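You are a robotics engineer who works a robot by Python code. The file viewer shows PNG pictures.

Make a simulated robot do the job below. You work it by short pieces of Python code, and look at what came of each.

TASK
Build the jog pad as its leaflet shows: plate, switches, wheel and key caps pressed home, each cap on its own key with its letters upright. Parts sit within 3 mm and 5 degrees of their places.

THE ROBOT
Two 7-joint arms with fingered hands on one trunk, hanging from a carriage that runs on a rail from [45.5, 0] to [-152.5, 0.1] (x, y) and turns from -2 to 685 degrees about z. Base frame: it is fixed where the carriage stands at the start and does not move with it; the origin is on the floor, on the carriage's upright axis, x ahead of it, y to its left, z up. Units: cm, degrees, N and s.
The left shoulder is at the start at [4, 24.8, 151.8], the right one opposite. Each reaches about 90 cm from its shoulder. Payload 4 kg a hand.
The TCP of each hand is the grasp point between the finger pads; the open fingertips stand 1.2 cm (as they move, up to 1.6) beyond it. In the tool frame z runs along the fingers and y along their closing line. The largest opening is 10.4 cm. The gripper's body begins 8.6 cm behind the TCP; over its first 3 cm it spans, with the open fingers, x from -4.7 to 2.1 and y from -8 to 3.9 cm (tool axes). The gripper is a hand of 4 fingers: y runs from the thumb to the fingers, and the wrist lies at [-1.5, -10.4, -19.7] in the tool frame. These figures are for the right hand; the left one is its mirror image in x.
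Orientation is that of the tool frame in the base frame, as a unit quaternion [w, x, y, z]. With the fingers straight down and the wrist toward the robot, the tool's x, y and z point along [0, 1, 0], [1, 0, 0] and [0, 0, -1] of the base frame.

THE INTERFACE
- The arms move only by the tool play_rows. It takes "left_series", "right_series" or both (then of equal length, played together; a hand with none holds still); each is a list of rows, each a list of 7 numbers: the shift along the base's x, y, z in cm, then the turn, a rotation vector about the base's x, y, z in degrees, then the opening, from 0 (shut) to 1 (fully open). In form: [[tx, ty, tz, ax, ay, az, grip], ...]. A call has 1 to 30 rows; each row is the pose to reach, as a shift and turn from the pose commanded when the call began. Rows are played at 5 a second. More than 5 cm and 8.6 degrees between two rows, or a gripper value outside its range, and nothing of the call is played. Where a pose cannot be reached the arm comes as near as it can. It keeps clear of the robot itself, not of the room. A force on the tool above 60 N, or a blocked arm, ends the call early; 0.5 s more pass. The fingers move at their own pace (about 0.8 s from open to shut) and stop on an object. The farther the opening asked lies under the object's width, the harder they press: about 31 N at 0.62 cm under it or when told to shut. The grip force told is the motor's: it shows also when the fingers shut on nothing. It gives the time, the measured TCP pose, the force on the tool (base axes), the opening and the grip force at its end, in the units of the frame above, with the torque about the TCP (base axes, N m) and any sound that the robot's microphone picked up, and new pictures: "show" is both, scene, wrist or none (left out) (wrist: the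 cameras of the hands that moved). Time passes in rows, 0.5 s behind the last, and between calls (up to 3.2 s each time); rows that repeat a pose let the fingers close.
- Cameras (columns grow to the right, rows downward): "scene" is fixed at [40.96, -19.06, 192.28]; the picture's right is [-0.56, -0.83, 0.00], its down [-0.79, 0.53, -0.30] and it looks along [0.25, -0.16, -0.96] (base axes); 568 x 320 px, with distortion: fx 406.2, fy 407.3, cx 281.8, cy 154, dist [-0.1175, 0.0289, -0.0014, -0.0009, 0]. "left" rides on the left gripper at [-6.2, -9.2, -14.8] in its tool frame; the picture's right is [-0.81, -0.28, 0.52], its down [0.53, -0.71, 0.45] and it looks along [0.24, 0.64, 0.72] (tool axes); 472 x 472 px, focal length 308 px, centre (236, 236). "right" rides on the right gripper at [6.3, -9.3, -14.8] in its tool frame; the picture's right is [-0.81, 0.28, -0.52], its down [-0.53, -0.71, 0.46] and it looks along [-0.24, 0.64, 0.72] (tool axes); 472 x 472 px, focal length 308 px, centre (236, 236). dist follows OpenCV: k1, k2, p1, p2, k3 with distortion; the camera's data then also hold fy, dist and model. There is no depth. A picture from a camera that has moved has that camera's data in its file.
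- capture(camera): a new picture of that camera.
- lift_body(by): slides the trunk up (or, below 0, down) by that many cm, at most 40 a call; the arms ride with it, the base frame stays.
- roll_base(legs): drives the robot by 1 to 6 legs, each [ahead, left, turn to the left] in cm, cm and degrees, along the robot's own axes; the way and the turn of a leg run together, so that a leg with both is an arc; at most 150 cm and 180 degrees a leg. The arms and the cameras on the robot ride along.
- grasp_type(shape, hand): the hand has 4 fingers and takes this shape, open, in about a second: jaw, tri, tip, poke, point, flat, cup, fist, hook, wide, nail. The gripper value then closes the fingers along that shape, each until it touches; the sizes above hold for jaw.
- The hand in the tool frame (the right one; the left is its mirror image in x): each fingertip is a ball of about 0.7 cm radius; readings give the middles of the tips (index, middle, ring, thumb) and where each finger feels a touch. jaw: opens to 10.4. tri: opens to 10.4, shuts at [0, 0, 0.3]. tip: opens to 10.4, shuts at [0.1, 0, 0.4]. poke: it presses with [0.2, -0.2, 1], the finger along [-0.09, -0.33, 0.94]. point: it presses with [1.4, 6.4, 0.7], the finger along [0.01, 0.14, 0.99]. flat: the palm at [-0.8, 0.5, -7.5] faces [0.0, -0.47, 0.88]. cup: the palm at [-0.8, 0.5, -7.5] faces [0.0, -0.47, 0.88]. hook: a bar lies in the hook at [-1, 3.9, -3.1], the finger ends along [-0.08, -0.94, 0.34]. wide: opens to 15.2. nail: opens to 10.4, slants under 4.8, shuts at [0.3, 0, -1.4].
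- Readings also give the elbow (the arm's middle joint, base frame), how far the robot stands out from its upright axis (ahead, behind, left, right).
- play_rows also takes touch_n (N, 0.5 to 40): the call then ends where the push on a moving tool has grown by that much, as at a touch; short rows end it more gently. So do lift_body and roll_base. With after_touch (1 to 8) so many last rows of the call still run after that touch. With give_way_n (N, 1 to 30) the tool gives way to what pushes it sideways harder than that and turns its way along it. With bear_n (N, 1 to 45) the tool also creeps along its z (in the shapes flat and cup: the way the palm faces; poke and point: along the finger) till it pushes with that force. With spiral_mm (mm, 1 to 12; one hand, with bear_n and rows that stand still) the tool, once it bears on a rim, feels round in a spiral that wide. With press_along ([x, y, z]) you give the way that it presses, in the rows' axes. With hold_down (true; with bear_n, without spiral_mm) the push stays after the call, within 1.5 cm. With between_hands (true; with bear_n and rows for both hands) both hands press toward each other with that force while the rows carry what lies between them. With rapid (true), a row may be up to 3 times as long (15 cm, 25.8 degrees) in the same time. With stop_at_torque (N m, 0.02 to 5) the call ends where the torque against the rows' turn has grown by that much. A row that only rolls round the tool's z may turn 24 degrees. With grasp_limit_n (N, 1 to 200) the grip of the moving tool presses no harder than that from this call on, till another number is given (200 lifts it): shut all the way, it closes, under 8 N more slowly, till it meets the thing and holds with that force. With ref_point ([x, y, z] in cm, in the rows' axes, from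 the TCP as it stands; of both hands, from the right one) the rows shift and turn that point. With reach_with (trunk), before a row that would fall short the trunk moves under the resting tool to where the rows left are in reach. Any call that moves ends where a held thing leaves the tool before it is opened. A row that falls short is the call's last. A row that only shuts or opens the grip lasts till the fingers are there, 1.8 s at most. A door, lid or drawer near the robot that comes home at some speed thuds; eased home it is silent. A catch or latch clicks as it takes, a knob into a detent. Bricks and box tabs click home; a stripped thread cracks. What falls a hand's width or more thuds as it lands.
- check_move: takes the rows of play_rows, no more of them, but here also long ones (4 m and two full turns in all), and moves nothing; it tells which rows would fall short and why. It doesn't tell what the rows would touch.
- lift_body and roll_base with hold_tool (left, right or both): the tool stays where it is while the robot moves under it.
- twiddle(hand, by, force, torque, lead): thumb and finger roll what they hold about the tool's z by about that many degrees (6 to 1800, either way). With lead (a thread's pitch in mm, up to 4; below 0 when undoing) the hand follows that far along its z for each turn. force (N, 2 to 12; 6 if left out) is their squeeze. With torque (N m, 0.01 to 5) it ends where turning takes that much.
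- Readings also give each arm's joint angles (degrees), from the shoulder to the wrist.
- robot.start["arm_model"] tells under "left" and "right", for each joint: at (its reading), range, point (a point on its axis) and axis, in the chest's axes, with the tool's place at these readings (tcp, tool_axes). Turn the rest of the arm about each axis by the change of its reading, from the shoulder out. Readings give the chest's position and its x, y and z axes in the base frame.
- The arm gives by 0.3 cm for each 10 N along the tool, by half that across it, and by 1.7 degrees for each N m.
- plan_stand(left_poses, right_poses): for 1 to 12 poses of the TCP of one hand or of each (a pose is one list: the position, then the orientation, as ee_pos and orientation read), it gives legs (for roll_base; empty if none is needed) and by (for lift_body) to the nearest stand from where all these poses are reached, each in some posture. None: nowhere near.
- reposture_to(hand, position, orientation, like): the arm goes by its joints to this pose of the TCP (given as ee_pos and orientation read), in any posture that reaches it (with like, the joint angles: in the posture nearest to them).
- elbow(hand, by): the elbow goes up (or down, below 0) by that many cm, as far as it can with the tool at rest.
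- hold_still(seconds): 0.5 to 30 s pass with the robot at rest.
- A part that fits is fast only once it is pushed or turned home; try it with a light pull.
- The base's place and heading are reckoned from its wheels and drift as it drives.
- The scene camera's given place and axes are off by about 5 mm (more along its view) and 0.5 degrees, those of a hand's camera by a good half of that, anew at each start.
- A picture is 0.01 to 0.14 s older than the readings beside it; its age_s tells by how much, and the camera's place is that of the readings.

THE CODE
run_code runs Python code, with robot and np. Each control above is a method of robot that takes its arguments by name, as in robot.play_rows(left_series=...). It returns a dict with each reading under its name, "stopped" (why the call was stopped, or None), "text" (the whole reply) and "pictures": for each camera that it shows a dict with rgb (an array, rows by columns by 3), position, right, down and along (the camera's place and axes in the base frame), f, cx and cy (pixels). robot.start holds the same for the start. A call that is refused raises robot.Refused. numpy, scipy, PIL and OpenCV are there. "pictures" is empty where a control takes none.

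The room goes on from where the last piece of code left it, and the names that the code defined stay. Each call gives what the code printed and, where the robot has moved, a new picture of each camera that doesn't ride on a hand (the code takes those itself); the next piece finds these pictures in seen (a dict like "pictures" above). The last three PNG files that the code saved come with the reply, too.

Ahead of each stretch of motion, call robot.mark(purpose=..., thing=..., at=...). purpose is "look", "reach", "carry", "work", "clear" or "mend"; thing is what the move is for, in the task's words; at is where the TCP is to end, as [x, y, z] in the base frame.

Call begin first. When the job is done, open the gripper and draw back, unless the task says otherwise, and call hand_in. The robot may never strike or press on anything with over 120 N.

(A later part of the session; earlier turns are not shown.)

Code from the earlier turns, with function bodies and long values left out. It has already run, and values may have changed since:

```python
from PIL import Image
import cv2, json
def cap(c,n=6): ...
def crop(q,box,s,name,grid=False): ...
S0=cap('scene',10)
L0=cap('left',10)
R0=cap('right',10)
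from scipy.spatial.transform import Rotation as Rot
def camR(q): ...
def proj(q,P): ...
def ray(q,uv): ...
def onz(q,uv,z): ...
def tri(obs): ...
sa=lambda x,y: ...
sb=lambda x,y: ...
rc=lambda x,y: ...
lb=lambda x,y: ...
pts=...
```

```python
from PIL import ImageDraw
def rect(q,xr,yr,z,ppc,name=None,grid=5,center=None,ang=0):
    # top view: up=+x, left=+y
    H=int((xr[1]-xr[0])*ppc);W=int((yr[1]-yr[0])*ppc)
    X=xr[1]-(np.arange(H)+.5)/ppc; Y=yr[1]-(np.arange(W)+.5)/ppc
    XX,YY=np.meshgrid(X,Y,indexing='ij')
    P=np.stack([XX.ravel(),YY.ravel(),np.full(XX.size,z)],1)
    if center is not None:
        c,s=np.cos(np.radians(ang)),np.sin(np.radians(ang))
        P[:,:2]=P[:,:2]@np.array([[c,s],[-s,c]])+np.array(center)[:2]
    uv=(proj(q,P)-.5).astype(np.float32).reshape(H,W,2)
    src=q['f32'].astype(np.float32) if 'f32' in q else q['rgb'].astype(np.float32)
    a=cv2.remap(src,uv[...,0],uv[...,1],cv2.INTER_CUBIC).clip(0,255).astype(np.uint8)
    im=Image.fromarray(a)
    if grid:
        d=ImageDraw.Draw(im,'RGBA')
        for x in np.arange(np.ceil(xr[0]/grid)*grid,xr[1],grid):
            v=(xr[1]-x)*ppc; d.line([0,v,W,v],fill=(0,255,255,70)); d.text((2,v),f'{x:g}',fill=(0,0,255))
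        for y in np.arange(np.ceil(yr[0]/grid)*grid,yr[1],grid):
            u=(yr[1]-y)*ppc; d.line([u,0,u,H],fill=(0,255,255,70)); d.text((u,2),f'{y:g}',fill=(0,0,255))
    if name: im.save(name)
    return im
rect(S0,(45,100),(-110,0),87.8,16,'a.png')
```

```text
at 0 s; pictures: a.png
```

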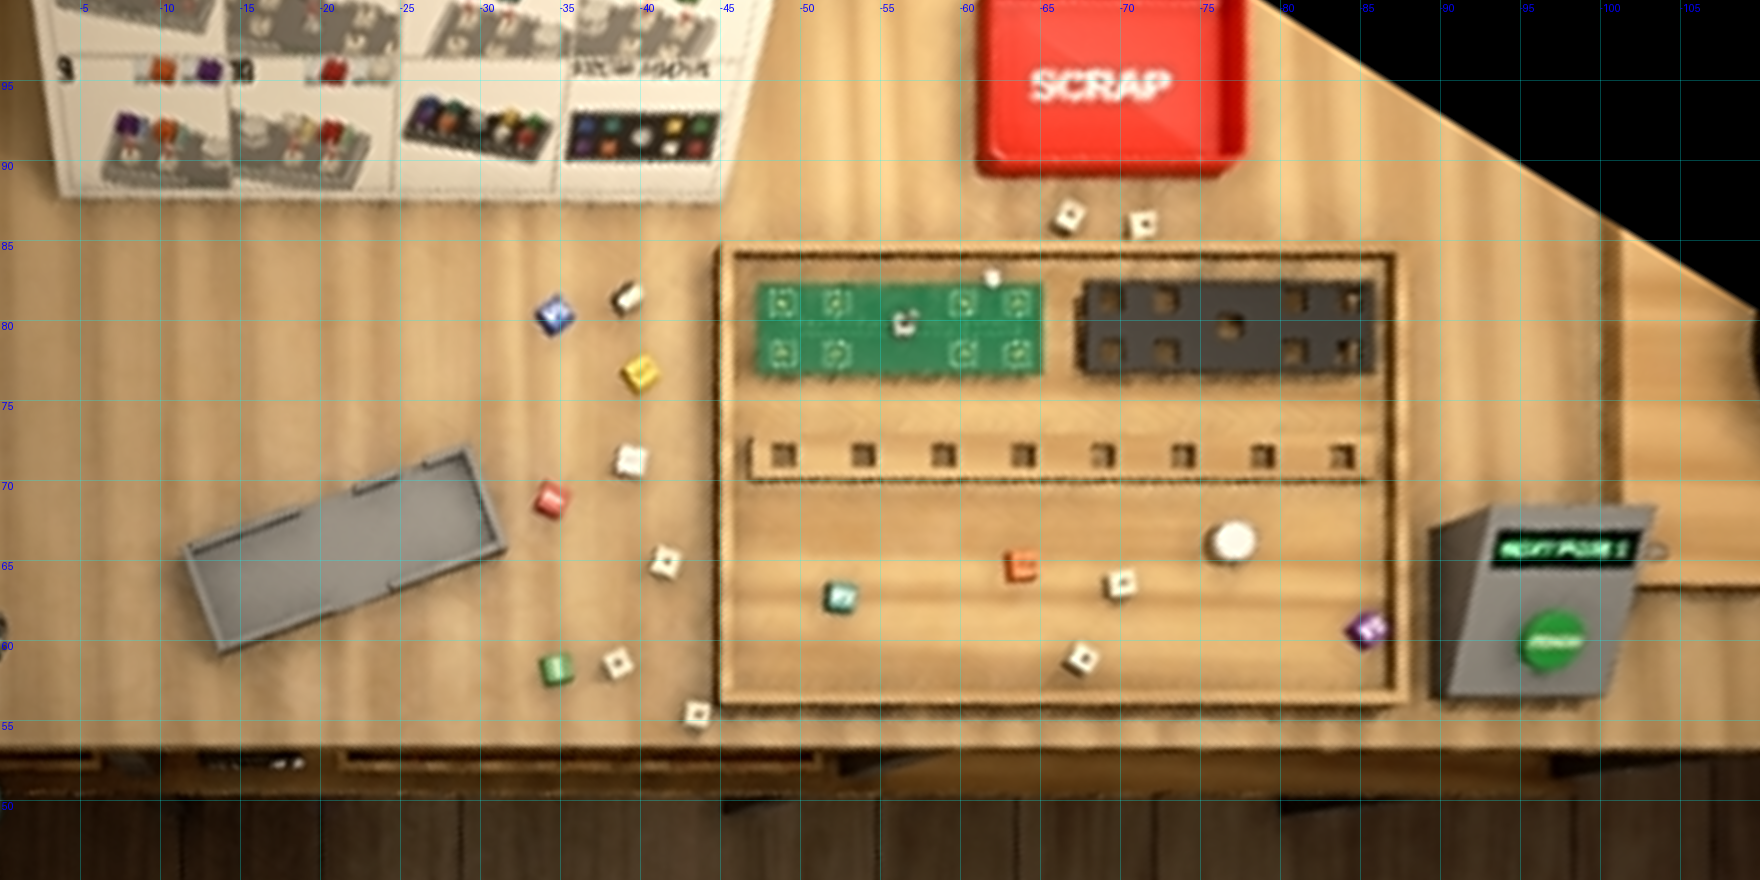

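```python
AM=robot.start['arm_model']
def fk(hand,qd,full=False):
    m=AM[hand]; R=np.eye(3); t=np.zeros(3); pts=[];axs=[]
    for i in range(7):
        a=np.array(m['axis'][i]);a=a/np.linalg.norm(a); p=np.array(m['point'][i])
        pts.append(R@p+t); axs.append(R@a)
        Ri=Rot.from_rotvec(a*np.radians(qd[i]-m['at'][i])).as_matrix()
        t=t+R@(p-Ri@p); R=R@Ri
    P=R@np.array(m['tcp'])+t; Rt=R@np.array(m['tool_axes']).T
    return (P,Rt,np.array(pts),np.array(axs)) if full else (P,Rt)
R_DOWN=np.array([[0,1,0],[1,0,0],[0,0,-1.]]).T
def Rz(a): return Rot.from_euler('z',a,degrees=True).as_matrix()
def Rt(yaw,pitch=0,roll=0):
    # yaw about base z; pitch about tool x; roll about tool y
    return Rz(yaw)@R_DOWN@Rot.from_euler('x',pitch,degrees=True).as_matrix()@Rot.from_euler('y',roll,degrees=True).as_matrix()
def quat(R): x,y,z,w=Rot.from_matrix(R).as_quat(); return [w,x,y,z]
def q2R(q): return Rot.from_quat([q[1],q[2],q[3],q[0]]).as_matrix()
def ik(hand,P,R,chest,q0,it=60):
    m=AM[hand]; lo,hi=np.array(m['range']).T; q=np.array(q0,float); Pc=np.array(P)-np.array(chest); mid=(lo+hi)/2
    for k in range(it):
        p,Rr,pts,axs=fk(hand,q,True)
        e=np.r_[Pc-p,20*Rot.from_matrix(R@Rr.T).as_rotvec()]
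        J=np.vstack([np.cross(axs,p-pts).T,20*axs.T])
        w=np.ones(7)
        for _ in range(2):
            Jw=J*w; Ji=(Jw.T@np.linalg.inv(Jw@Jw.T+1.0*np.eye(6)))
            g=-((q-mid)/((hi-lo)/2))**5*0.15*(k<it-12)
            dq=w*(Ji@e)+ (np.eye(7)-np.linalg.pinv(J)@J)@g
            blk=((q>=hi-1)&(dq>0))|((q<=lo+1)&(dq<0)); w=np.where(blk,0,w)
        dq=np.degrees(dq); dq*=min(1,15/np.abs(dq).max()); q=np.clip(q+dq,lo+1,hi-1)
    p,Rr=fk(hand,q); err=np.linalg.norm(Pc-p)+20*np.linalg.norm(Rot.from_matrix(R@Rr.T).as_rotvec())
    return q,err,np.minimum(q-lo,hi-q).min()
qR=np.array(robot.start['right_joint angles'])
import time;t0=time.time()
tg={'case':(65.4,-21.2,89.5),'pcb':(79.5,-56.3,89),'plate':(79.5,-76.5,89),'swfar':(86,-71.3,88),'purple':(60.7,-85.4,88.3),'green':(58.2,-34.6,88),'side':(81.5,-39.3,88)}
for chest in [(25,0,135),(35,0,135),(35,0,145),(42,0,135)]:
    print(chest)
    for k,P in tg.items():
        s=''
        q00,_,_=ik('right',P,Rt(0),chest,qR)
        res={}
        for sg in (1,-1):
            q=q00
            for a in range(0,181,20):
                q,e,mg=ik('right',P,Rt(sg*a),chest,q,30); res[sg*a]=(e,mg)
        print('%7s'%k,' '.join('%4d'%a if res[a][0]<0.2 else '   .' for a in sorted(res)))
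print(time.time()-t0)
```

```text
(25, 0, 135)
   case    .    .    .    . -100  -80  -60  -40  -20    0   20   40   60   80  100  120  140  160  180
    pcb    .    . -140 -120 -100  -80  -60  -40  -20    0   20   40   60    .    .    .    .    .    .
  plate    .    .    .    .    .    .    .    .    .    .    .    .    .    .    .    .    .    .    .
  swfar    .    .    .    .    .    .    .    .    .    .    .    .    .    .    .    .    .    .    .
 purple    .    .    . -120 -100    .    .    .  -20    .    .    .    .    .    .    .    .    .    .
  green    .    .    . -120 -100  -80  -60  -40  -20    0   20   40   60   80  100  120  140  160  180
   side    .    . -140 -120 -100  -80  -60  -40  -20    0   20   40   60   80  100    .    .    .    .
(35, 0, 135)
   case    .    .    .    . -100  -80  -60  -40  -20    0   20   40   60   80  100  120  140  160  180
    pcb -180 -160 -140 -120 -100  -80  -60  -40  -20    0   20   40   60   80  100  120  140    .    .
  plate    .    .    . -120 -100  -80    .    .  -20    0    .    .    .    .    .    .    .    .    .
  swfar    .    .    .    .    .    .    .    .    .    .    .    .    .    .    .    .    .    .    .
 purple    .    . -140 -120 -100  -80  -60  -40  -20    .    .    .    .    .    .    .    .    .    .
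  green    .    .    .    . -100  -80  -60  -40  -20    0   20   40   60   80  100  120  140  160  180
   side    .    . -140 -120 -100  -80  -60  -40  -20    0   20   40   60   80  100  120  140  160  180
(35, 0, 145)
   case    .    . -140 -120 -100  -80  -60  -40  -20    0   20   40   60   80  100  120  140  160  180
    pcb    . -160 -140 -120 -100  -80  -60  -40  -20    0   20   40   60    .    .    .    .    .    .
  plate    .    .    .    .    .    .    .    .    .    .    .    .    .    .    .    .    .    .    .
  swfar    .    .    .    .    .  -80  -60    .    .    .    .    .    .    .    .    .    .    .    .
 purple    .    .    . -120 -100  -80  -60  -40    .    .    .    .    .    .    .    .    .    .    .
  green    . -160 -140 -120 -100  -80  -60  -40  -20    0   20   40   60   80  100  120  140  160  180
   side -180 -160 -140 -120 -100  -80  -60  -40  -20    0   20   40   60   80  100  120  140  160  180
(42, 0, 135)
   case    .    .    . -120 -100  -80  -60  -40  -20    0   20   40   60   80  100  120  140  160  180
    pcb    . -160 -140 -120 -100  -80  -60  -40  -20    0   20   40   60   80  100  120  140  160  180
  plate    .    . -140 -120 -100  -80    .    .  -20    0   20    .    .    .    .    .    .    .    .
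  swfar    .    . -140 -120 -100  -80  -60    .  -20    0   20    .    .    .    .    .    .    .    .
 purple    .    .    .    .    .    .    .  -40  -20    0    .    .    .    .    .    .    .    .    .
  green    .    .    .    . -100  -80  -60  -40  -20    0   20   40   60   80  100  120    .    .    .
   side    .    .    . -120 -100  -80  -60  -40  -20    0   20   40   60   80  100  120  140  160  180
30.282641649246216
at 0 s; pictures: none, as the robot has not moved
```

```python
def _u(a): a=np.array(a,float); return a/np.linalg.norm(a)
def rotm(a,th):
    th=np.atleast_1d(th); return Rot.from_rotvec(th[:,None]*a[None,:]).as_matrix()
def sp1(a,p,q):
    p=p-np.sum(p*a,-1,keepdims=True)*a; q=q-np.sum(q*a,-1,keepdims=True)*a
    return np.arctan2(np.sum(np.cross(p,q)*a,-1),np.sum(p*q,-1))
def euler3(a1,a2,a3,R):
    # R=R1(t1)R2(t2)R3(t3); returns two branches (n,3)
    q=R@a3; p=a3; d=a1@a2
    al=(d*(a2@p)-q@a1)/(d*d-1); be=(d*(q@a1)-a2@p)/(d*d-1); cx=np.cross(a1,a2)
    g2=(1-al**2-be**2-2*al*be*d)/(cx@cx); out=[]
    for s in(1,-1):
        c=al[:,None]*a1+be[:,None]*a2+s*np.sqrt(np.maximum(g2,0))[:,None]*cx
        t2=sp1(a2,np.tile(p,(len(c),1)),c); t1=sp1(a1,c,q)
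        R3=np.transpose(rotm(a1,t1)@rotm(a2,t2),(0,2,1))@R
        v=_u(np.cross(a3,[.3,.5,.7])); t3=sp1(a3,np.tile(v,(len(c),1)),R3@v)
        out.append(np.stack([t1,t2,t3],1))
    return out
def ika(hand,P,R,chest,npsi=72):
    m=AM[hand]; A=[_u(a) for a in m['axis']]; pt=np.array(m['point']); S=pt[1];W0=pt[5];E=pt[3]; at=np.array(m['at']); lo,hi=np.array(m['range']).T
    Rt0=np.array(m['tool_axes']).T; Rrel=R@Rt0.T
    W=np.array(P)-np.array(chest)+Rrel@(W0-np.array(m['tcp'])); L=np.linalg.norm(W-S)
    q4s=np.linspace(hi[3],lo[3]+8,200); Ws=E+rotm(A[3],np.radians(q4s-at[3]))@(W0-E); Ls=np.linalg.norm(Ws-S,axis=1)
    k=np.argmax(Ls); 
    if L>Ls[k] or L<Ls[0]: return np.zeros((0,7)),np.zeros(0),L
    q4=np.interp(L,Ls[:k+1],q4s[:k+1]); R4=rotm(A[3],np.radians(q4-at[3]))[0]; W1=E+R4@(W0-E)
    a=_u(W1-S);b=_u(W-S); ax=np.cross(a,b); Ra=Rot.from_rotvec(_u(ax)*np.arctan2(np.linalg.norm(ax),a@b)).as_matrix()
    Rs=rotm(b,np.linspace(-np.pi,np.pi,npsi,endpoint=False))@Ra
    Rw=np.transpose(Rs@R4,(0,2,1))@Rrel; sols=[]
    for s in euler3(A[0],A[1],A[2],Rs):
        for w in euler3(A[4],A[5],A[6],Rw):
            q=np.c_[np.degrees(s)+at[:3],np.full(npsi,q4),np.degrees(w)+at[4:]]; sols.append(q)
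    q=np.vstack(sols); mid=(lo+hi)/2; q=(q-mid+180)%360-180+mid
    mg=np.minimum(q-lo,hi-q); mg[:,3]=np.minimum(mg[:,3]*1.0,99); mg=mg.min(1); ok=mg>0
    return q[ok],mg[ok],L
q,mg,L=ika('right',robot.start['right_ee_pos'],q2R(robot.start['right_orientation']),robot.start['chest position'],360)
print(q[np.argmin(np.abs(q-qR).sum(1))],L)
for chest in [(35,0,135),(35,0,128),(42,0,135),(45,0,135),(45,0,128),(45,0,142)]:
    print(chest)
    for k,P in tg.items():
        out=[]
        for a in range(-180,180,20):
            q,mg,L=ika('right',P,Rt(a),chest)
            sel=q[:,5]<0
            out.append('%4d'%mg[sel].max() if sel.any() else '   .')
        print('%7s'%k,''.join(out))
print('%7s'%'',''.join('%4d'%a for a in range(-180,180,20)))
```

```text
[ 20.36 106.87 -76.12 143.74  -5.46 -37.57  98.42] 27.0035036855611
(35, 0, 135)
   case   34  28  25  18   9  14  14  10   7   6   7  10  15  20  25  30  33  36
    pcb   29  23  19  26  35  44  45  44  47  52  54  60  48  39  30  21   8  19
  plate    .   .   .  31  49  57  60  57  49  31   .   .   .   .   .   .   .   .
  swfar    .   .   .   .  39  51  56  55  49  33   .   .   .   .   .   .   .   .
 purple    .   .  36  52  59  57  58  53  39   .   .   .   .   .   .   .   .   .
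  green   28  25  18  11  12   8   6   4   5   7  10  14  19  23  26  29  30  29
   side   11   6   6  11  20  29  37  34  34  36  41  48  56  53  44  38  31  21
(35, 0, 128)
   case   29  26  23  18   9   7   5   0   .   .   .   0   5  11  16  21  25  28
    pcb   25  20  15  25  28  38  37  36  39  44  49  53  46  37  28  23  15  21
  plate    .   .  21  41  46  58  67  61  60  47  20   .   .   .   .   .   .   .
  swfar    .   .   .  35  44  54  65  66  60  49  27   .   .   .   .   .   .   .
 purple    .  29  50  53  49  48  52  51  49  34   .   .   .   .   .   .   .   .
  green   19  16  12   7   2   .   .   .   .   .   0   4   9  14  17  20  21  21
   side   13   4   2   9  18  26  29  26  25  28  33  40  48  51  41  35  29  23
(42, 0, 135)
   case   25  24  22  20  16  12   8   4   1   0   1   3   7  11  15  19  22  24
    pcb   23  19  15  23  33  37  34  35  38  43  45  44  47  41  35  28  19  27
  plate    .   .  40  45  55  65  59  59  59  49  26   .   .   .   .   .   .   .
  swfar    .   .  29  41  50  60  69  67  64  53  36   .   .   .   .   .   .   .
 purple    .  33  51  47  51  53  53  54  44  12   .   .   .   .   .   .   .   .
  green   18  15  12   9   5   3   1   1   2   5   8  11  14  17  19  20  21  20
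   side   17   6   4   8  15  25  26  23  23  26  31  37  44  51  48  43  36  28
(45, 0, 135)
   case   20  20  18  16  13   9   5   2   0   .   .   1   4   8  11  15  17  19
    pcb   21  18  15  22  32  33  30  31  34  40  43  40  40  42  36  30  24  26
  plate    .  29  40  45  55  58  55  55  56  53  35   .   .   .   .   .   .   .
  swfar    .   .  36  41  49  61  64  60  61  59  44  14   .   .   .   .   .   .
 purple    .  40  50  51  49  51  52  53  45  16   .   .   .   .   .   .   .   .
  green   14  12   9   6   3   1   1   1   2   4   7  10  13  15  17  18  17  16
   side   20   9   3   9  14  24  21  19  20  22  27  33  39  46  49  44  37  30
(45, 0, 128)
   case   11  11   9   7   3   .   .   .   .   .   .   .   .   .   2   5   8  11
    pcb   21  16  13  20  29  24  22  23  26  32  38  36  34  34  33  27  25  24
  plate   19  39  37  38  51  50  48  50  50  48  47  28   .   .   .   .   .   .
  swfar    .  35  33  33  42  55  54  52  53  53  54  40   .   .   .   .   .   .
 purple   34  45  50  47  46  47  48  46  43  37   .   .   .   .   .   .   .   .
  green    4   1   .   .   .   .   .   .   .   .   .   0   3   5   7   8   8   6
   side   21  11   0   3  13  17  12  10  10  13  18  24  31  37  43  42  32  27
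(45, 0, 142)
   case   31  31  26  23  17  21  18  15  13  12  12  14  16  19  23  26  28  30
    pcb   24  19  19  25  34  43  41  41  41  42  46  46  50  44  37  26  19  29
  plate    .   .  30  49  59  64  65  61  52  36   .   .   .   .   .   .   .   .
  swfar    .   .  10  43  55  62  65  63  56  43  15   .   .   .   .   .   .   .
 purple    .   .  39  51  54  52  54  43  18   .   .   .   .   .   .   .   .   .
  green   26  24  21  17  16  15  14  14  15  17  20  22  22  21  28  29  29  28
   side   15   6   9  13  21  29  33  31  31  33  38  43  50  56  51  46  37  26
        -180-160-140-120-100 -80 -60 -40 -20   0  20  40  60  80 100 120 140 160
at 0 s; pictures: none, as the robot has not moved
```

```python
from scipy.spatial.transform import Slerp
from scipy.interpolate import PchipInterpolator, CubicSpline
ST=dict(robot.start); LOG=[]
CMD={h:[np.array(ST[h+'_ee_pos'],float),R_DOWN.copy(),1.0] for h in('left','right')}
MOUNT={}
for h,q in(('left',L0),('right',R0)):
    Rr=q2R(ST[h+'_orientation']); MOUNT[h]=(Rr.T@(np.array(q['position'])-ST[h+'_ee_pos']),camR(q)@Rr); print(h,MOUNT[h][0],MOUNT[h][1].round(4).tolist())
def simcam(h,P,R):
    t,M=MOUNT[h]; A=M@R.T
    return dict(position=np.array(P)+R@t,right=A[0],down=A[1],along=A[2],f=307.5,cx=236.,cy=236.)
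def upd(r):
    global ST
    ST.update({k:v for k,v in r.items() if k!='pictures'}); LOG.append({k:v for k,v in r.items() if k!='pictures'}); return r
def rowsof(h,poses):
    P0,R0_,_=CMD[h]
    return [[*map(float,np.array(P)-P0),*map(float,Rot.from_matrix(R@R0_.T).as_rotvec(degrees=True)),float(g)] for P,R,g in poses]
def path(h,wps,v=4.0,w=7.5,n=None,start=None):
    # smooth path through waypoints (P,R,g); v cm/row and w deg/row at most
    W=[start or CMD[h]]+[[np.array(a,float),b,c] for a,b,c in wps]
    Ps=np.array([x[0] for x in W]); Rs=Rot.from_matrix([x[1] for x in W]); G=np.array([x[2] for x in W])
    d=np.maximum(np.linalg.norm(np.diff(Ps,axis=0),axis=1)/v,np.degrees((Rs[1:]*Rs[:-1].inv()).magnitude())/w); d=np.maximum(d,0.6)
    s=np.r_[0,np.cumsum(d)]; f=PchipInterpolator(s,Ps) if len(W)>2 else (lambda t:Ps[0]+np.outer(t/s[-1],Ps[1]-Ps[0])); sl=Slerp(s,Rs)
    N=n or int(np.ceil(s[-1]+1))
    while True:
        k=np.arange(1,N+1); vel=np.minimum(np.minimum(k,N+1-k)/2.2,1.0); t=np.minimum(np.cumsum(vel)/vel.sum()*s[-1],s[-1])
        PP=f(t); RR=sl(t); 
        dp=np.linalg.norm(np.diff(np.vstack([Ps[0],PP]),axis=0),axis=1).max(); RA=Rot.concatenate([Rs[0],RR]); dr=np.degrees((RA[1:]*RA[:-1].inv()).magnitude()).max()
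        if (dp<min(4.9,v*1.25) and dr<8.4) or n: break
        N+=1
    return [[p,r,g] for p,r,g in zip(PP,RR.as_matrix(),np.interp(t,s,G))]
def brief(r,h='right'):
    Rr=q2R(r[h+'_orientation']); 
    print(f"t={r['time']} stop={r['stopped']} pos={r[h+'_ee_pos']} dP={np.array(r[h+'_ee_pos'])-CMD[h][0]} dR={Rot.from_matrix(Rr@CMD[h][1].T).as_rotvec(degrees=True)} F={r[h+'_contact_force']} M={r[h+'_moment']} w={r[h+'_width']} gf={r[h+'_gripper_force']} chest={r['chest position']}")
    known=set(robot.start.keys())|{'pictures'}
    ex={k:v for k,v in r.items() if k not in known}
    if ex: print('  extra',ex)
def play(right=None,left=None,quiet=False,**kw):
    n=len(right or left); r=None
    for i in range(0,n,30):
        a={}
        if right: a['right_series']=rowsof('right',right[i:i+30])
        if left: a['left_series']=rowsof('left',left[i:i+30])
        r=upd(robot.play_rows(**a,**kw))
        for h,ps in(('right',right),('left',left)):
            if ps:
                last=ps[i:i+30][-1]
                if r['stopped'] or 'bear_n' in kw or 'give_way_n' in kw: CMD[h]=[np.array(r[h+'_ee_pos'],float),last[1],last[2]]
                else: CMD[h]=[np.array(last[0],float),last[1],last[2]]
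                if not quiet: brief(r,h)
        if r['stopped']: break
    return r
def check(h,poses):
    if len(poses)>30: poses=[poses[int(i)] for i in np.linspace(0,len(poses)-1,30).round()]
    r=robot.check_move(**{h+'_series':rowsof(h,poses)}); print(r['text']); return r
cc=[(65.4,-11.3,89),(59.1,-13.5,89),(71.8,-28.8,89),(65.4,-31.2,89),(65.4,-21.2,89)]
for P,yaw,pit in [((68,2,98),-60,0),((68,2,98),-60,-10),((69,1,97),-55,-10),((69,1,97),-60,-15)]:
    c=simcam('left',P,Rt(yaw,pit)); print(P,yaw,pit,c['position'],proj(c,cc).round().tolist(), Rt(yaw,pit)[:,2])
```

```text
left [ -6.12  -9.27 -14.8 ] [[-0.8093, -0.2757, 0.5186], [0.5339, -0.7134, 0.4539], [0.2448, 0.6442, 0.7246]]
right [  6.34  -9.23 -14.97] [[-0.8103, 0.2742, -0.5179], [-0.5324, -0.7136, 0.4552], [-0.2448, 0.6446, 0.7242]]
(68, 2, 98) -60 0 [ 58.06   6.97 112.8 ] [[333.0, 188.0], [407.0, 153.0], [288.0, 88.0], [338.0, 55.0], [336.0, 113.0]] [ 0.  0. -1.]
(68, 2, 98) -60 -10 [ 56.85   9.07 110.97] [[347.0, 208.0], [421.0, 174.0], [307.0, 121.0], [355.0, 92.0], [352.0, 141.0]] [ 0.09 -0.15 -0.98]
(69, 1, 97) -55 -10 [ 57.28   7.07 109.97] [[366.0, 208.0], [454.0, 175.0], [329.0, 109.0], [385.0, 78.0], [377.0, 133.0]] [ 0.1  -0.14 -0.98]
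(69, 1, 97) -60 -15 [ 57.31   9.01 108.9 ] [[360.0, 217.0], [442.0, 181.0], [319.0, 133.0], [369.0, 103.0], [366.0, 151.0]] [ 0.13 -0.22 -0.97]
at 0 s; pictures: none, as the robot has not moved
```

```python
pl=path('left',[((25,2,106.25),Rt(-58,-12),0.15)])
print(len(pl)); check('left',pl)
print(ika('left',(69,2,97.5),Rt(-58,-12),(44,0,143))[1].max())
```

```text
9
every row is in reach
left fingertips at the last pose, as now bent (base frame): [[27.5, -3.1, 107.2], [29.0, -2.3, 107.2], [30.5, -1.4, 107.6], [21.9, 6.9, 104.9]]
12.480519295523436
at 0 s; pictures: scene
```

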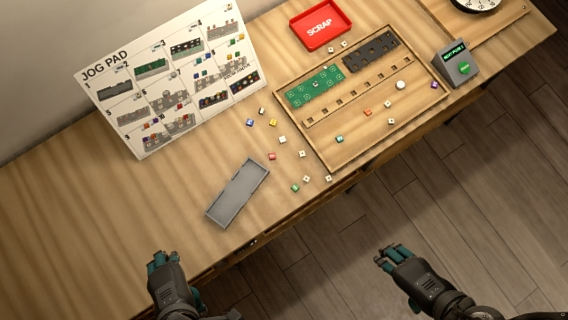

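```python
robot.mark(purpose='reach',thing='stand at the bench for the jog pad parts',at=[72.2,-36.4,112.9])
r=play(left=pl)
r=upd(robot.roll_base(legs=[[44,0,0]])); print(r['text'])
V=[]
def snap(h='right',n=6):
    q=cap(h,n); q['ee']=np.array(ST[h+'_ee_pos']); q['eeR']=q2R(ST[h+'_orientation']); q['cmd']=[np.array(CMD[h][0]),CMD[h][1].copy()]; q['t']=ST['time']; q['hand']=h; V.append(q); return q
def show(q,name,s=2): Image.fromarray(q['rgb']).resize((int(q['rgb'].shape[1]*s),int(q['rgb'].shape[0]*s)),Image.BICUBIC).save(name)
for h in CMD: CMD[h][0]=CMD[h][0]+[44,0,0]
R1=snap(); L1=snap('left'); show(R1,'a.png',3); show(L1,'b.png')
print(R1['position'],L1['position'])
```

```text
t=2.3 stop=None pos=[25.02, 2.06, 106.5] dP=[0.02 0.06 0.25] dR=[ 0.13 -0.24 -0.1 ] F=[0.4, -0.1, 0.5] M=[0.01, -0.01, 0.0] w=1.75 gf=7.8 chest=[-0.04, -0.08, 151.8]
  extra {"left joints allow a turn about the tool's z of": [60.0, -140.0]}
time: 5.2
left_ee_pos: [68.7, 2.19, 106.49]
left_orientation: [0.1, 0.956, 0.275, 0.03]
left_contact_force: [0.7, 0.2, -0.9]
left_moment: [0.01, -0.02, 0.01]
left_width: 1.42
left_gripper_force: 0.1
left_shape: jaw
left_fingertips: [[-0.61, 1.48, 0.42], [1.12, 1.58, 0.37], [2.7, 1.48, -0.03], [-0.01, -1.64, 0.29]]
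left_joint angles: [33.1, 52.7, -95.7, 131.7, -7.0, -39.6, 49.7]
left_elbow: [59.31, 48.73, 133.26]
right_ee_pos: [72.01, -36.39, 112.94]
right_orientation: [-0.001, 0.706, 0.708, 0.001]
right_contact_force: [0.4, 1.1, -0.4]
right_moment: [0.0, 0.01, -0.02]
right_width: 10.36
right_gripper_force: 0.0
right_shape: jaw
right_fingertips: [[0.66, 5.76, 0.32], [-1.14, 5.9, 0.39], [-2.81, 5.88, -0.02], [0.05, -5.93, 0.26]]
right_joint angles: [20.5, 106.8, -76.5, 143.7, -5.7, -37.7, 98.5]
right_elbow: [46.25, -56.68, 158.47]
trunk travel left (down, up): [-64.0, 12.3]
robot x, y, heading: [43.69, -0.03, -0.1]
stands out: [35.8, 9.4, 55.6, 63.9]
chest position: [43.79, -0.14, 151.79]
chest axes: [[1.0, 0.0016, 0.0], [-0.0016, 1.0, 0.0001], [0.0, -0.0001, 1.0]]
[ 62.73 -30.24 127.76] [ 56.96   8.92 119.01]
at 5 s; pictures: scene, a.png, b.png
```

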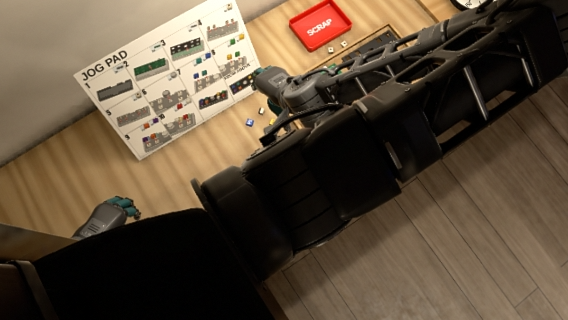

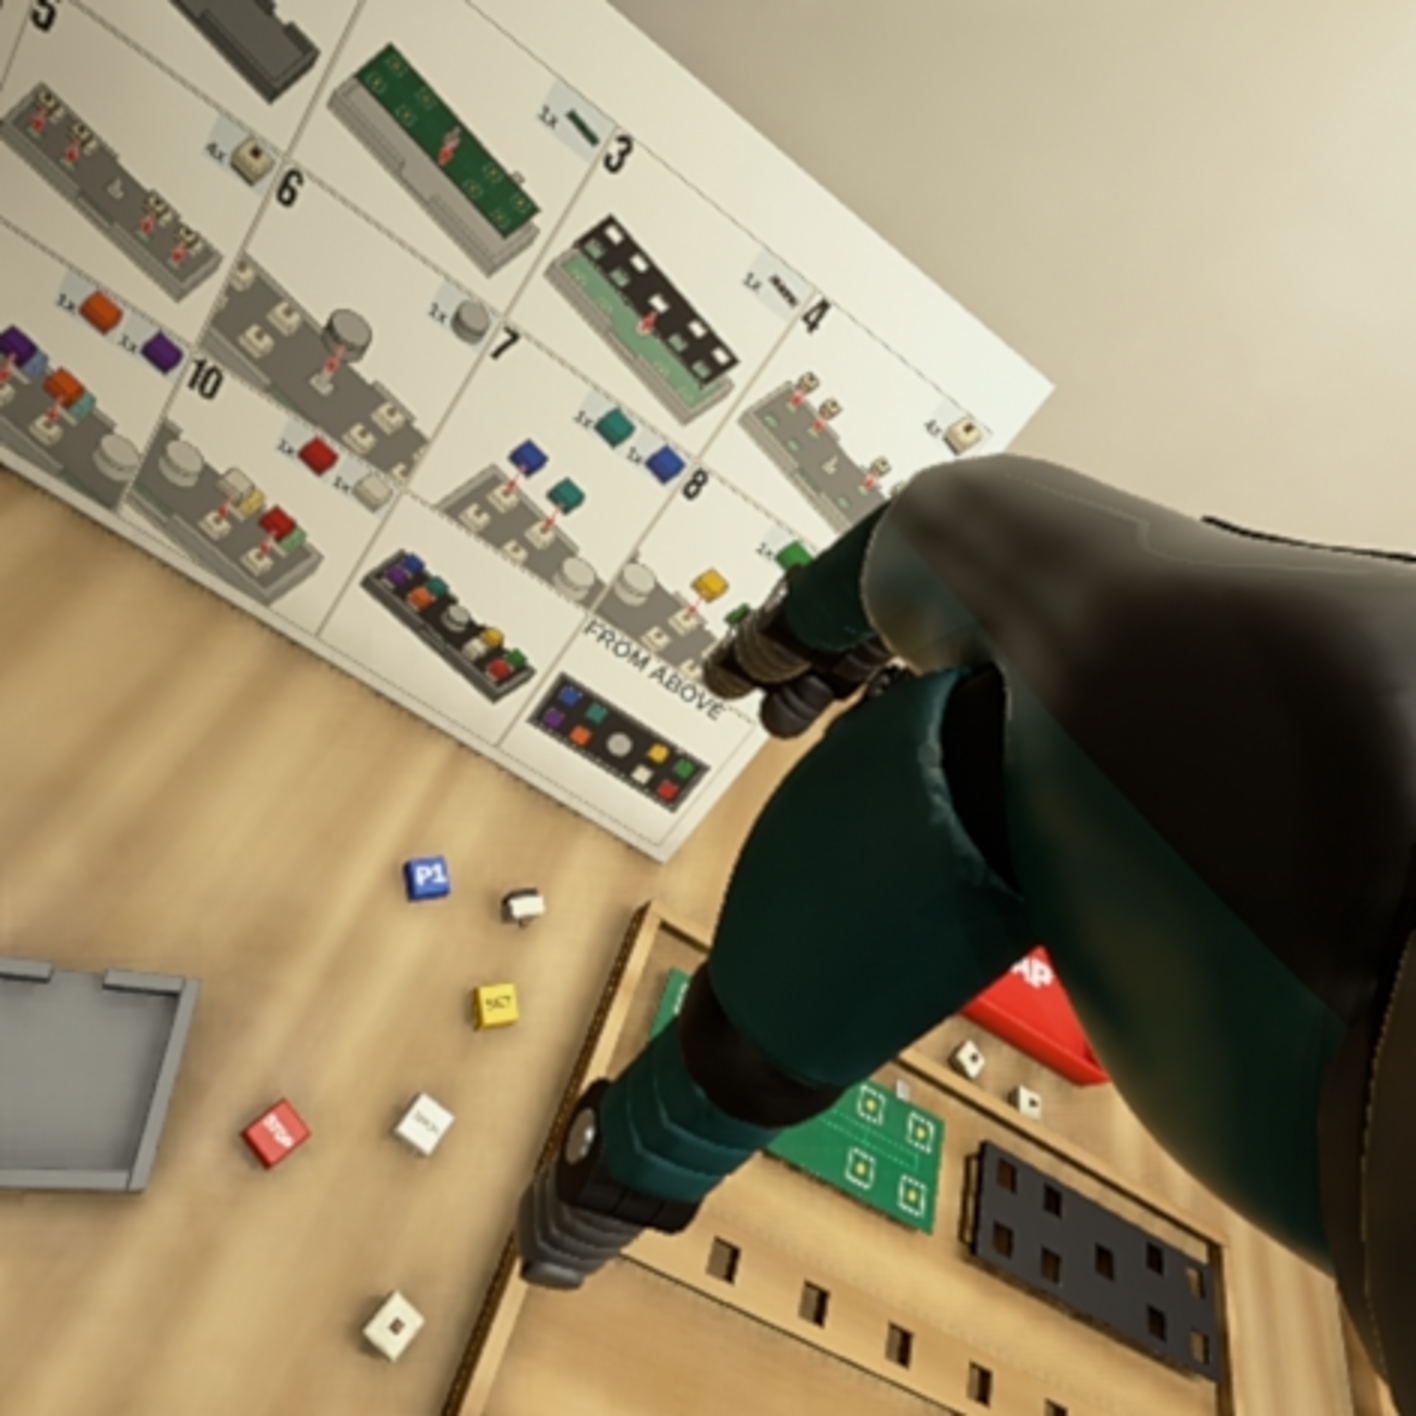

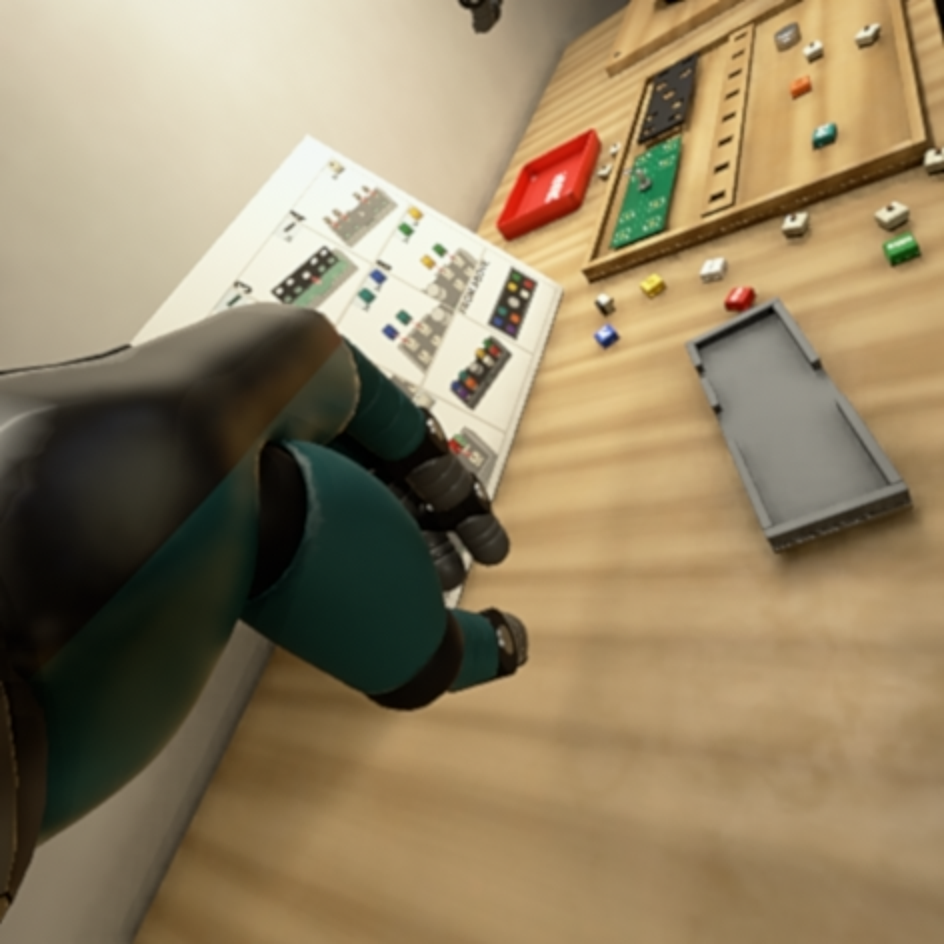

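```python
r=upd(robot.lift_body(by=-8.75)); print(r['text'])
CMD['right'][0]=np.array(r['right_ee_pos']); CMD['left'][0]=np.array(r['left_ee_pos'])
R2=snap(n=10); L2=snap('left',10); show(R2,'a.png',3); show(L2,'b.png',3)
print(R2['position'],L2['position'])
crop(R2,(0,0,330,270),5,'c.png')
```

```text
time: 6.8
left_ee_pos: [68.91, 2.13, 97.77]
left_orientation: [0.1, 0.956, 0.275, 0.03]
left_contact_force: [0.6, 0.1, 0.0]
left_moment: [0.02, -0.01, -0.02]
left_width: 1.42
left_gripper_force: 0.0
left_shape: jaw
left_fingertips: [[-0.61, 1.48, 0.42], [1.12, 1.58, 0.37], [2.7, 1.48, -0.03], [-0.01, -1.64, 0.29]]
left_joint angles: [33.2, 52.7, -95.9, 131.8, -7.1, -39.6, 49.8]
left_elbow: [59.41, 48.59, 124.36]
right_ee_pos: [72.07, -36.39, 104.17]
right_orientation: [-0.001, 0.706, 0.708, 0.001]
right_contact_force: [-0.8, 0.2, 0.0]
right_moment: [0.0, 0.04, 0.01]
right_width: 10.36
right_gripper_force: 0.1
right_shape: jaw
right_fingertips: [[0.66, 5.76, 0.32], [-1.14, 5.9, 0.39], [-2.81, 5.88, -0.02], [0.05, -5.93, 0.26]]
right_joint angles: [20.3, 106.9, -76.2, 143.8, -5.8, -37.6, 98.6]
right_elbow: [46.21, -56.94, 149.57]
trunk travel left (down, up): [-55.3, 21.0]
robot x, y, heading: [43.74, -0.03, -0.1]
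stands out: [35.8, 9.4, 55.6, 64.0]
chest position: [43.77, -0.22, 143.14]
chest axes: [[1.0, 0.0016, 0.0], [-0.0016, 1.0, 0.0], [0.0, 0.0, 1.0]]
[ 62.8  -30.06 119.  ] [ 56.98   8.93 110.29]
at 7 s; pictures: scene, a.png, b.png, c.png
```

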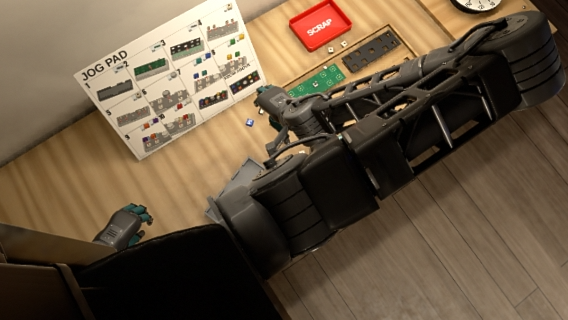

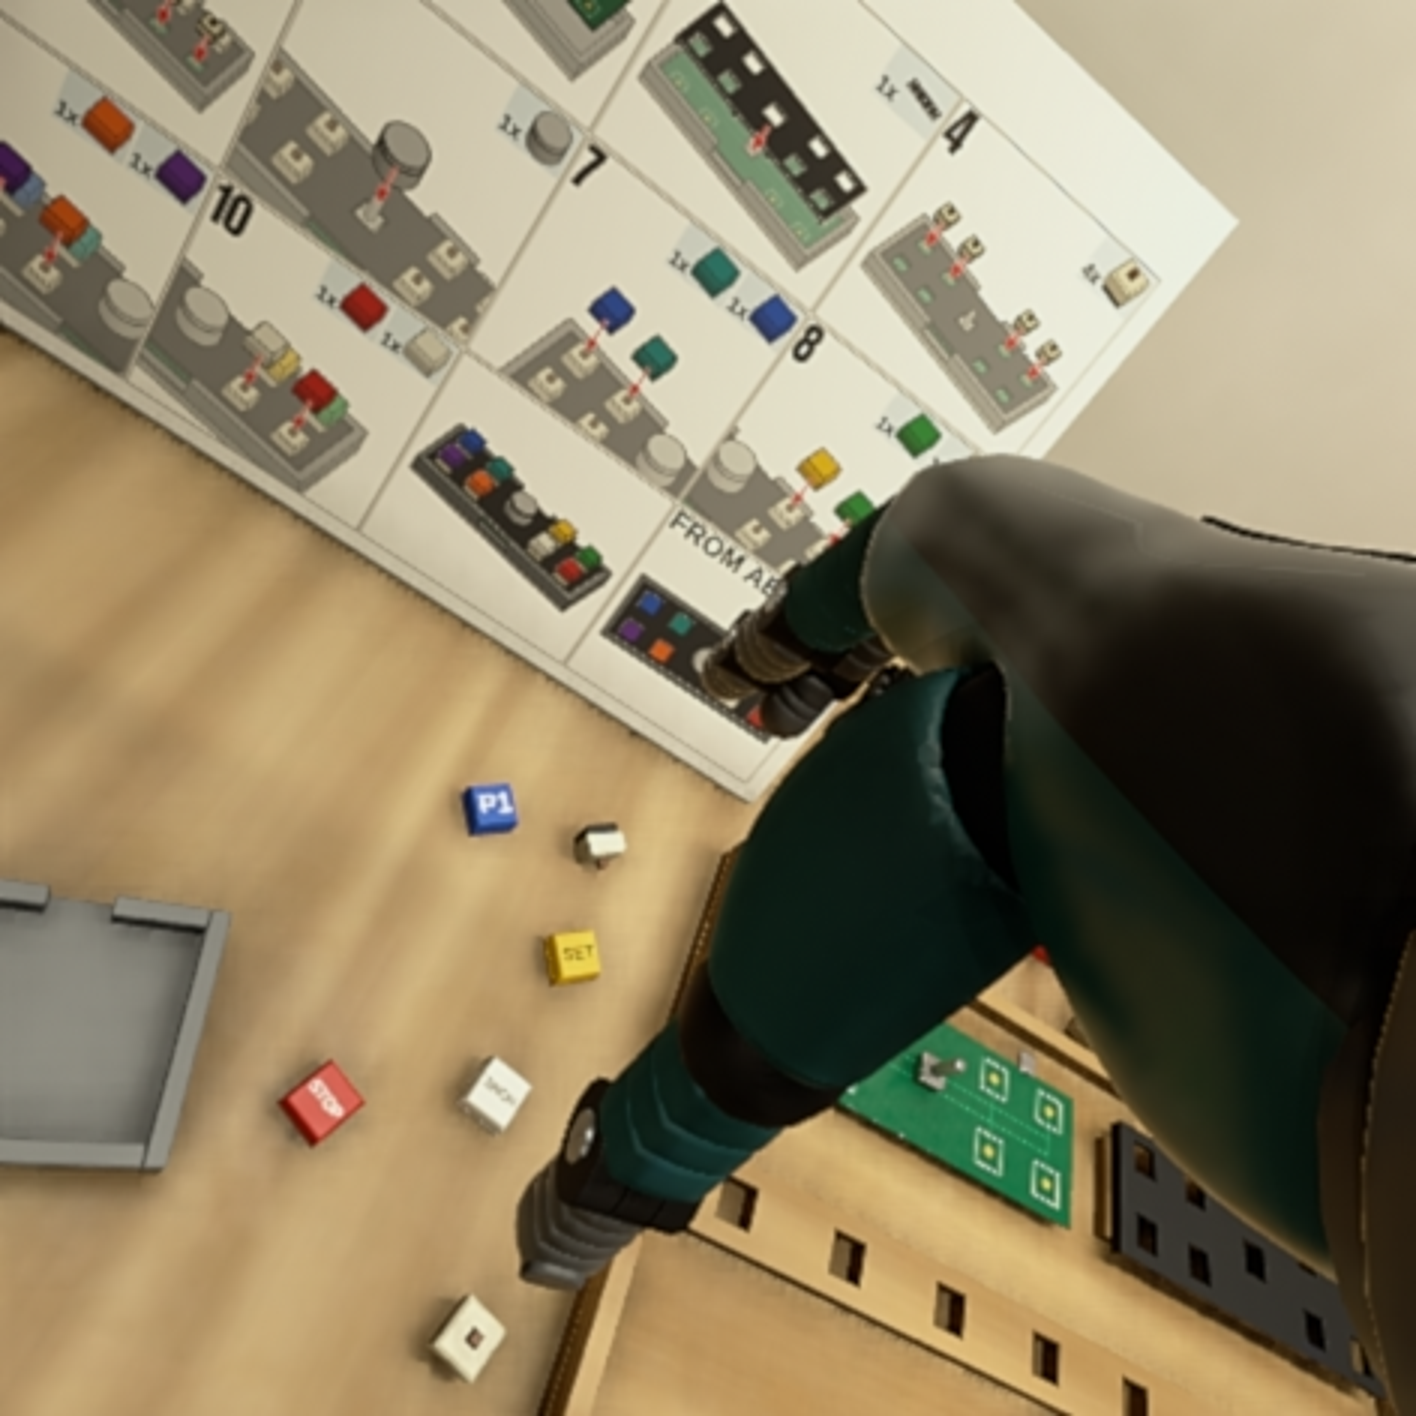

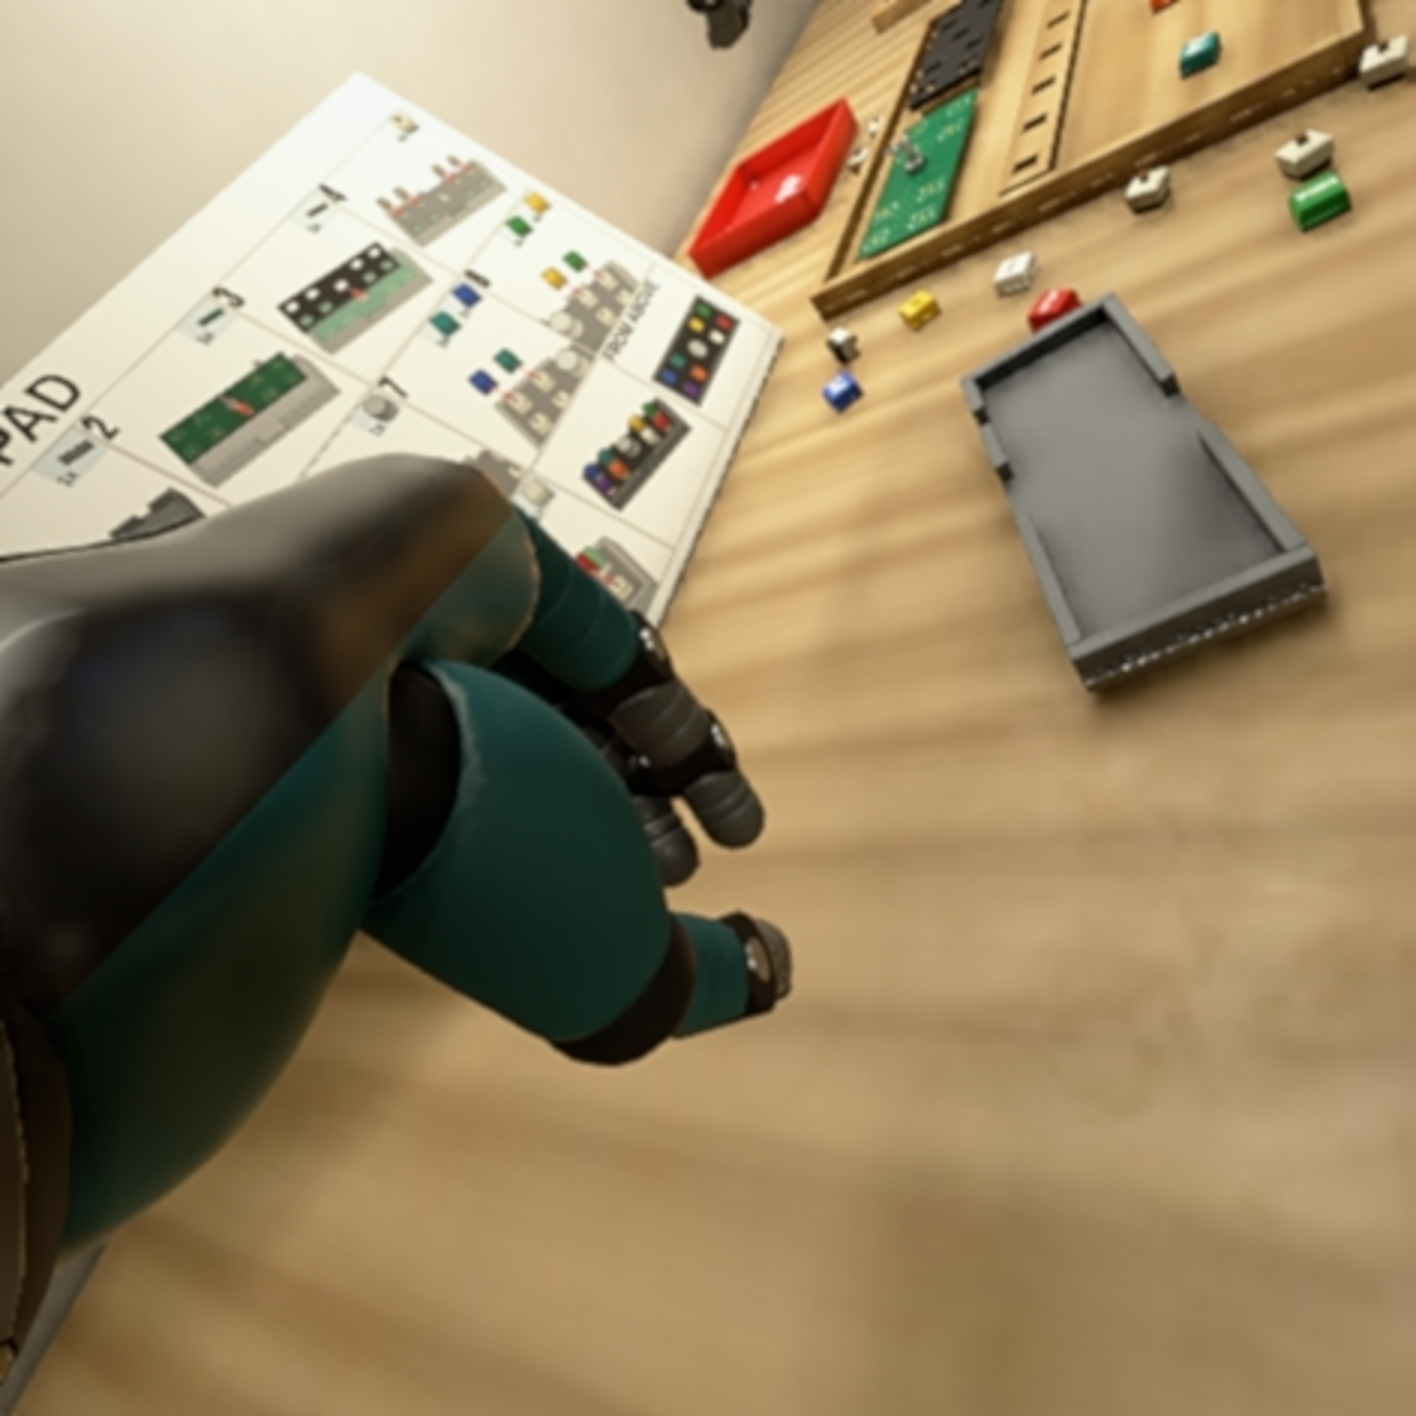

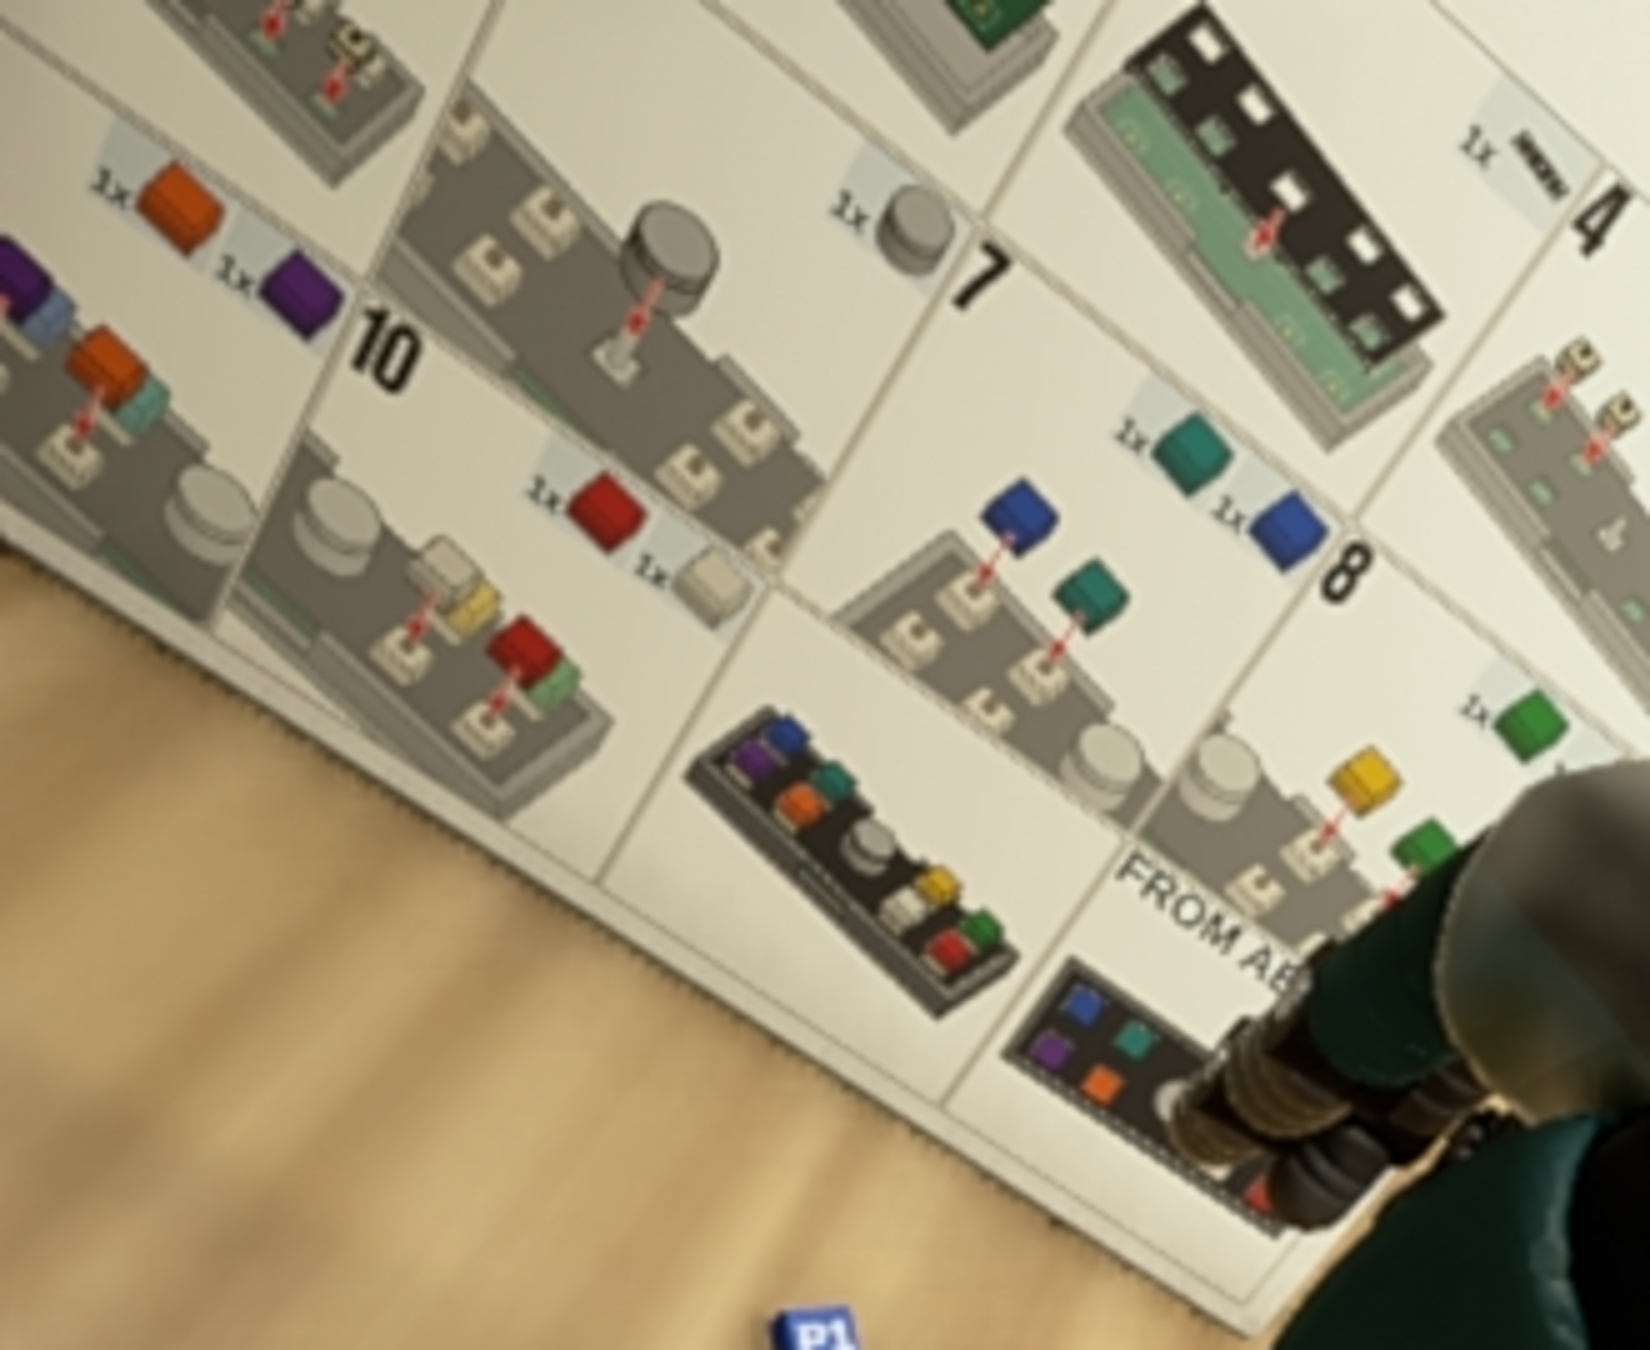

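```python
crop(R2,(270,320,472,472),8,'a.png'); crop(L2,(310,85,455,240),9,'b.png'); crop(L2,(265,0,472,140),8,'c.png')
```

```text
at 7 s; pictures: a.png, b.png, c.png
```

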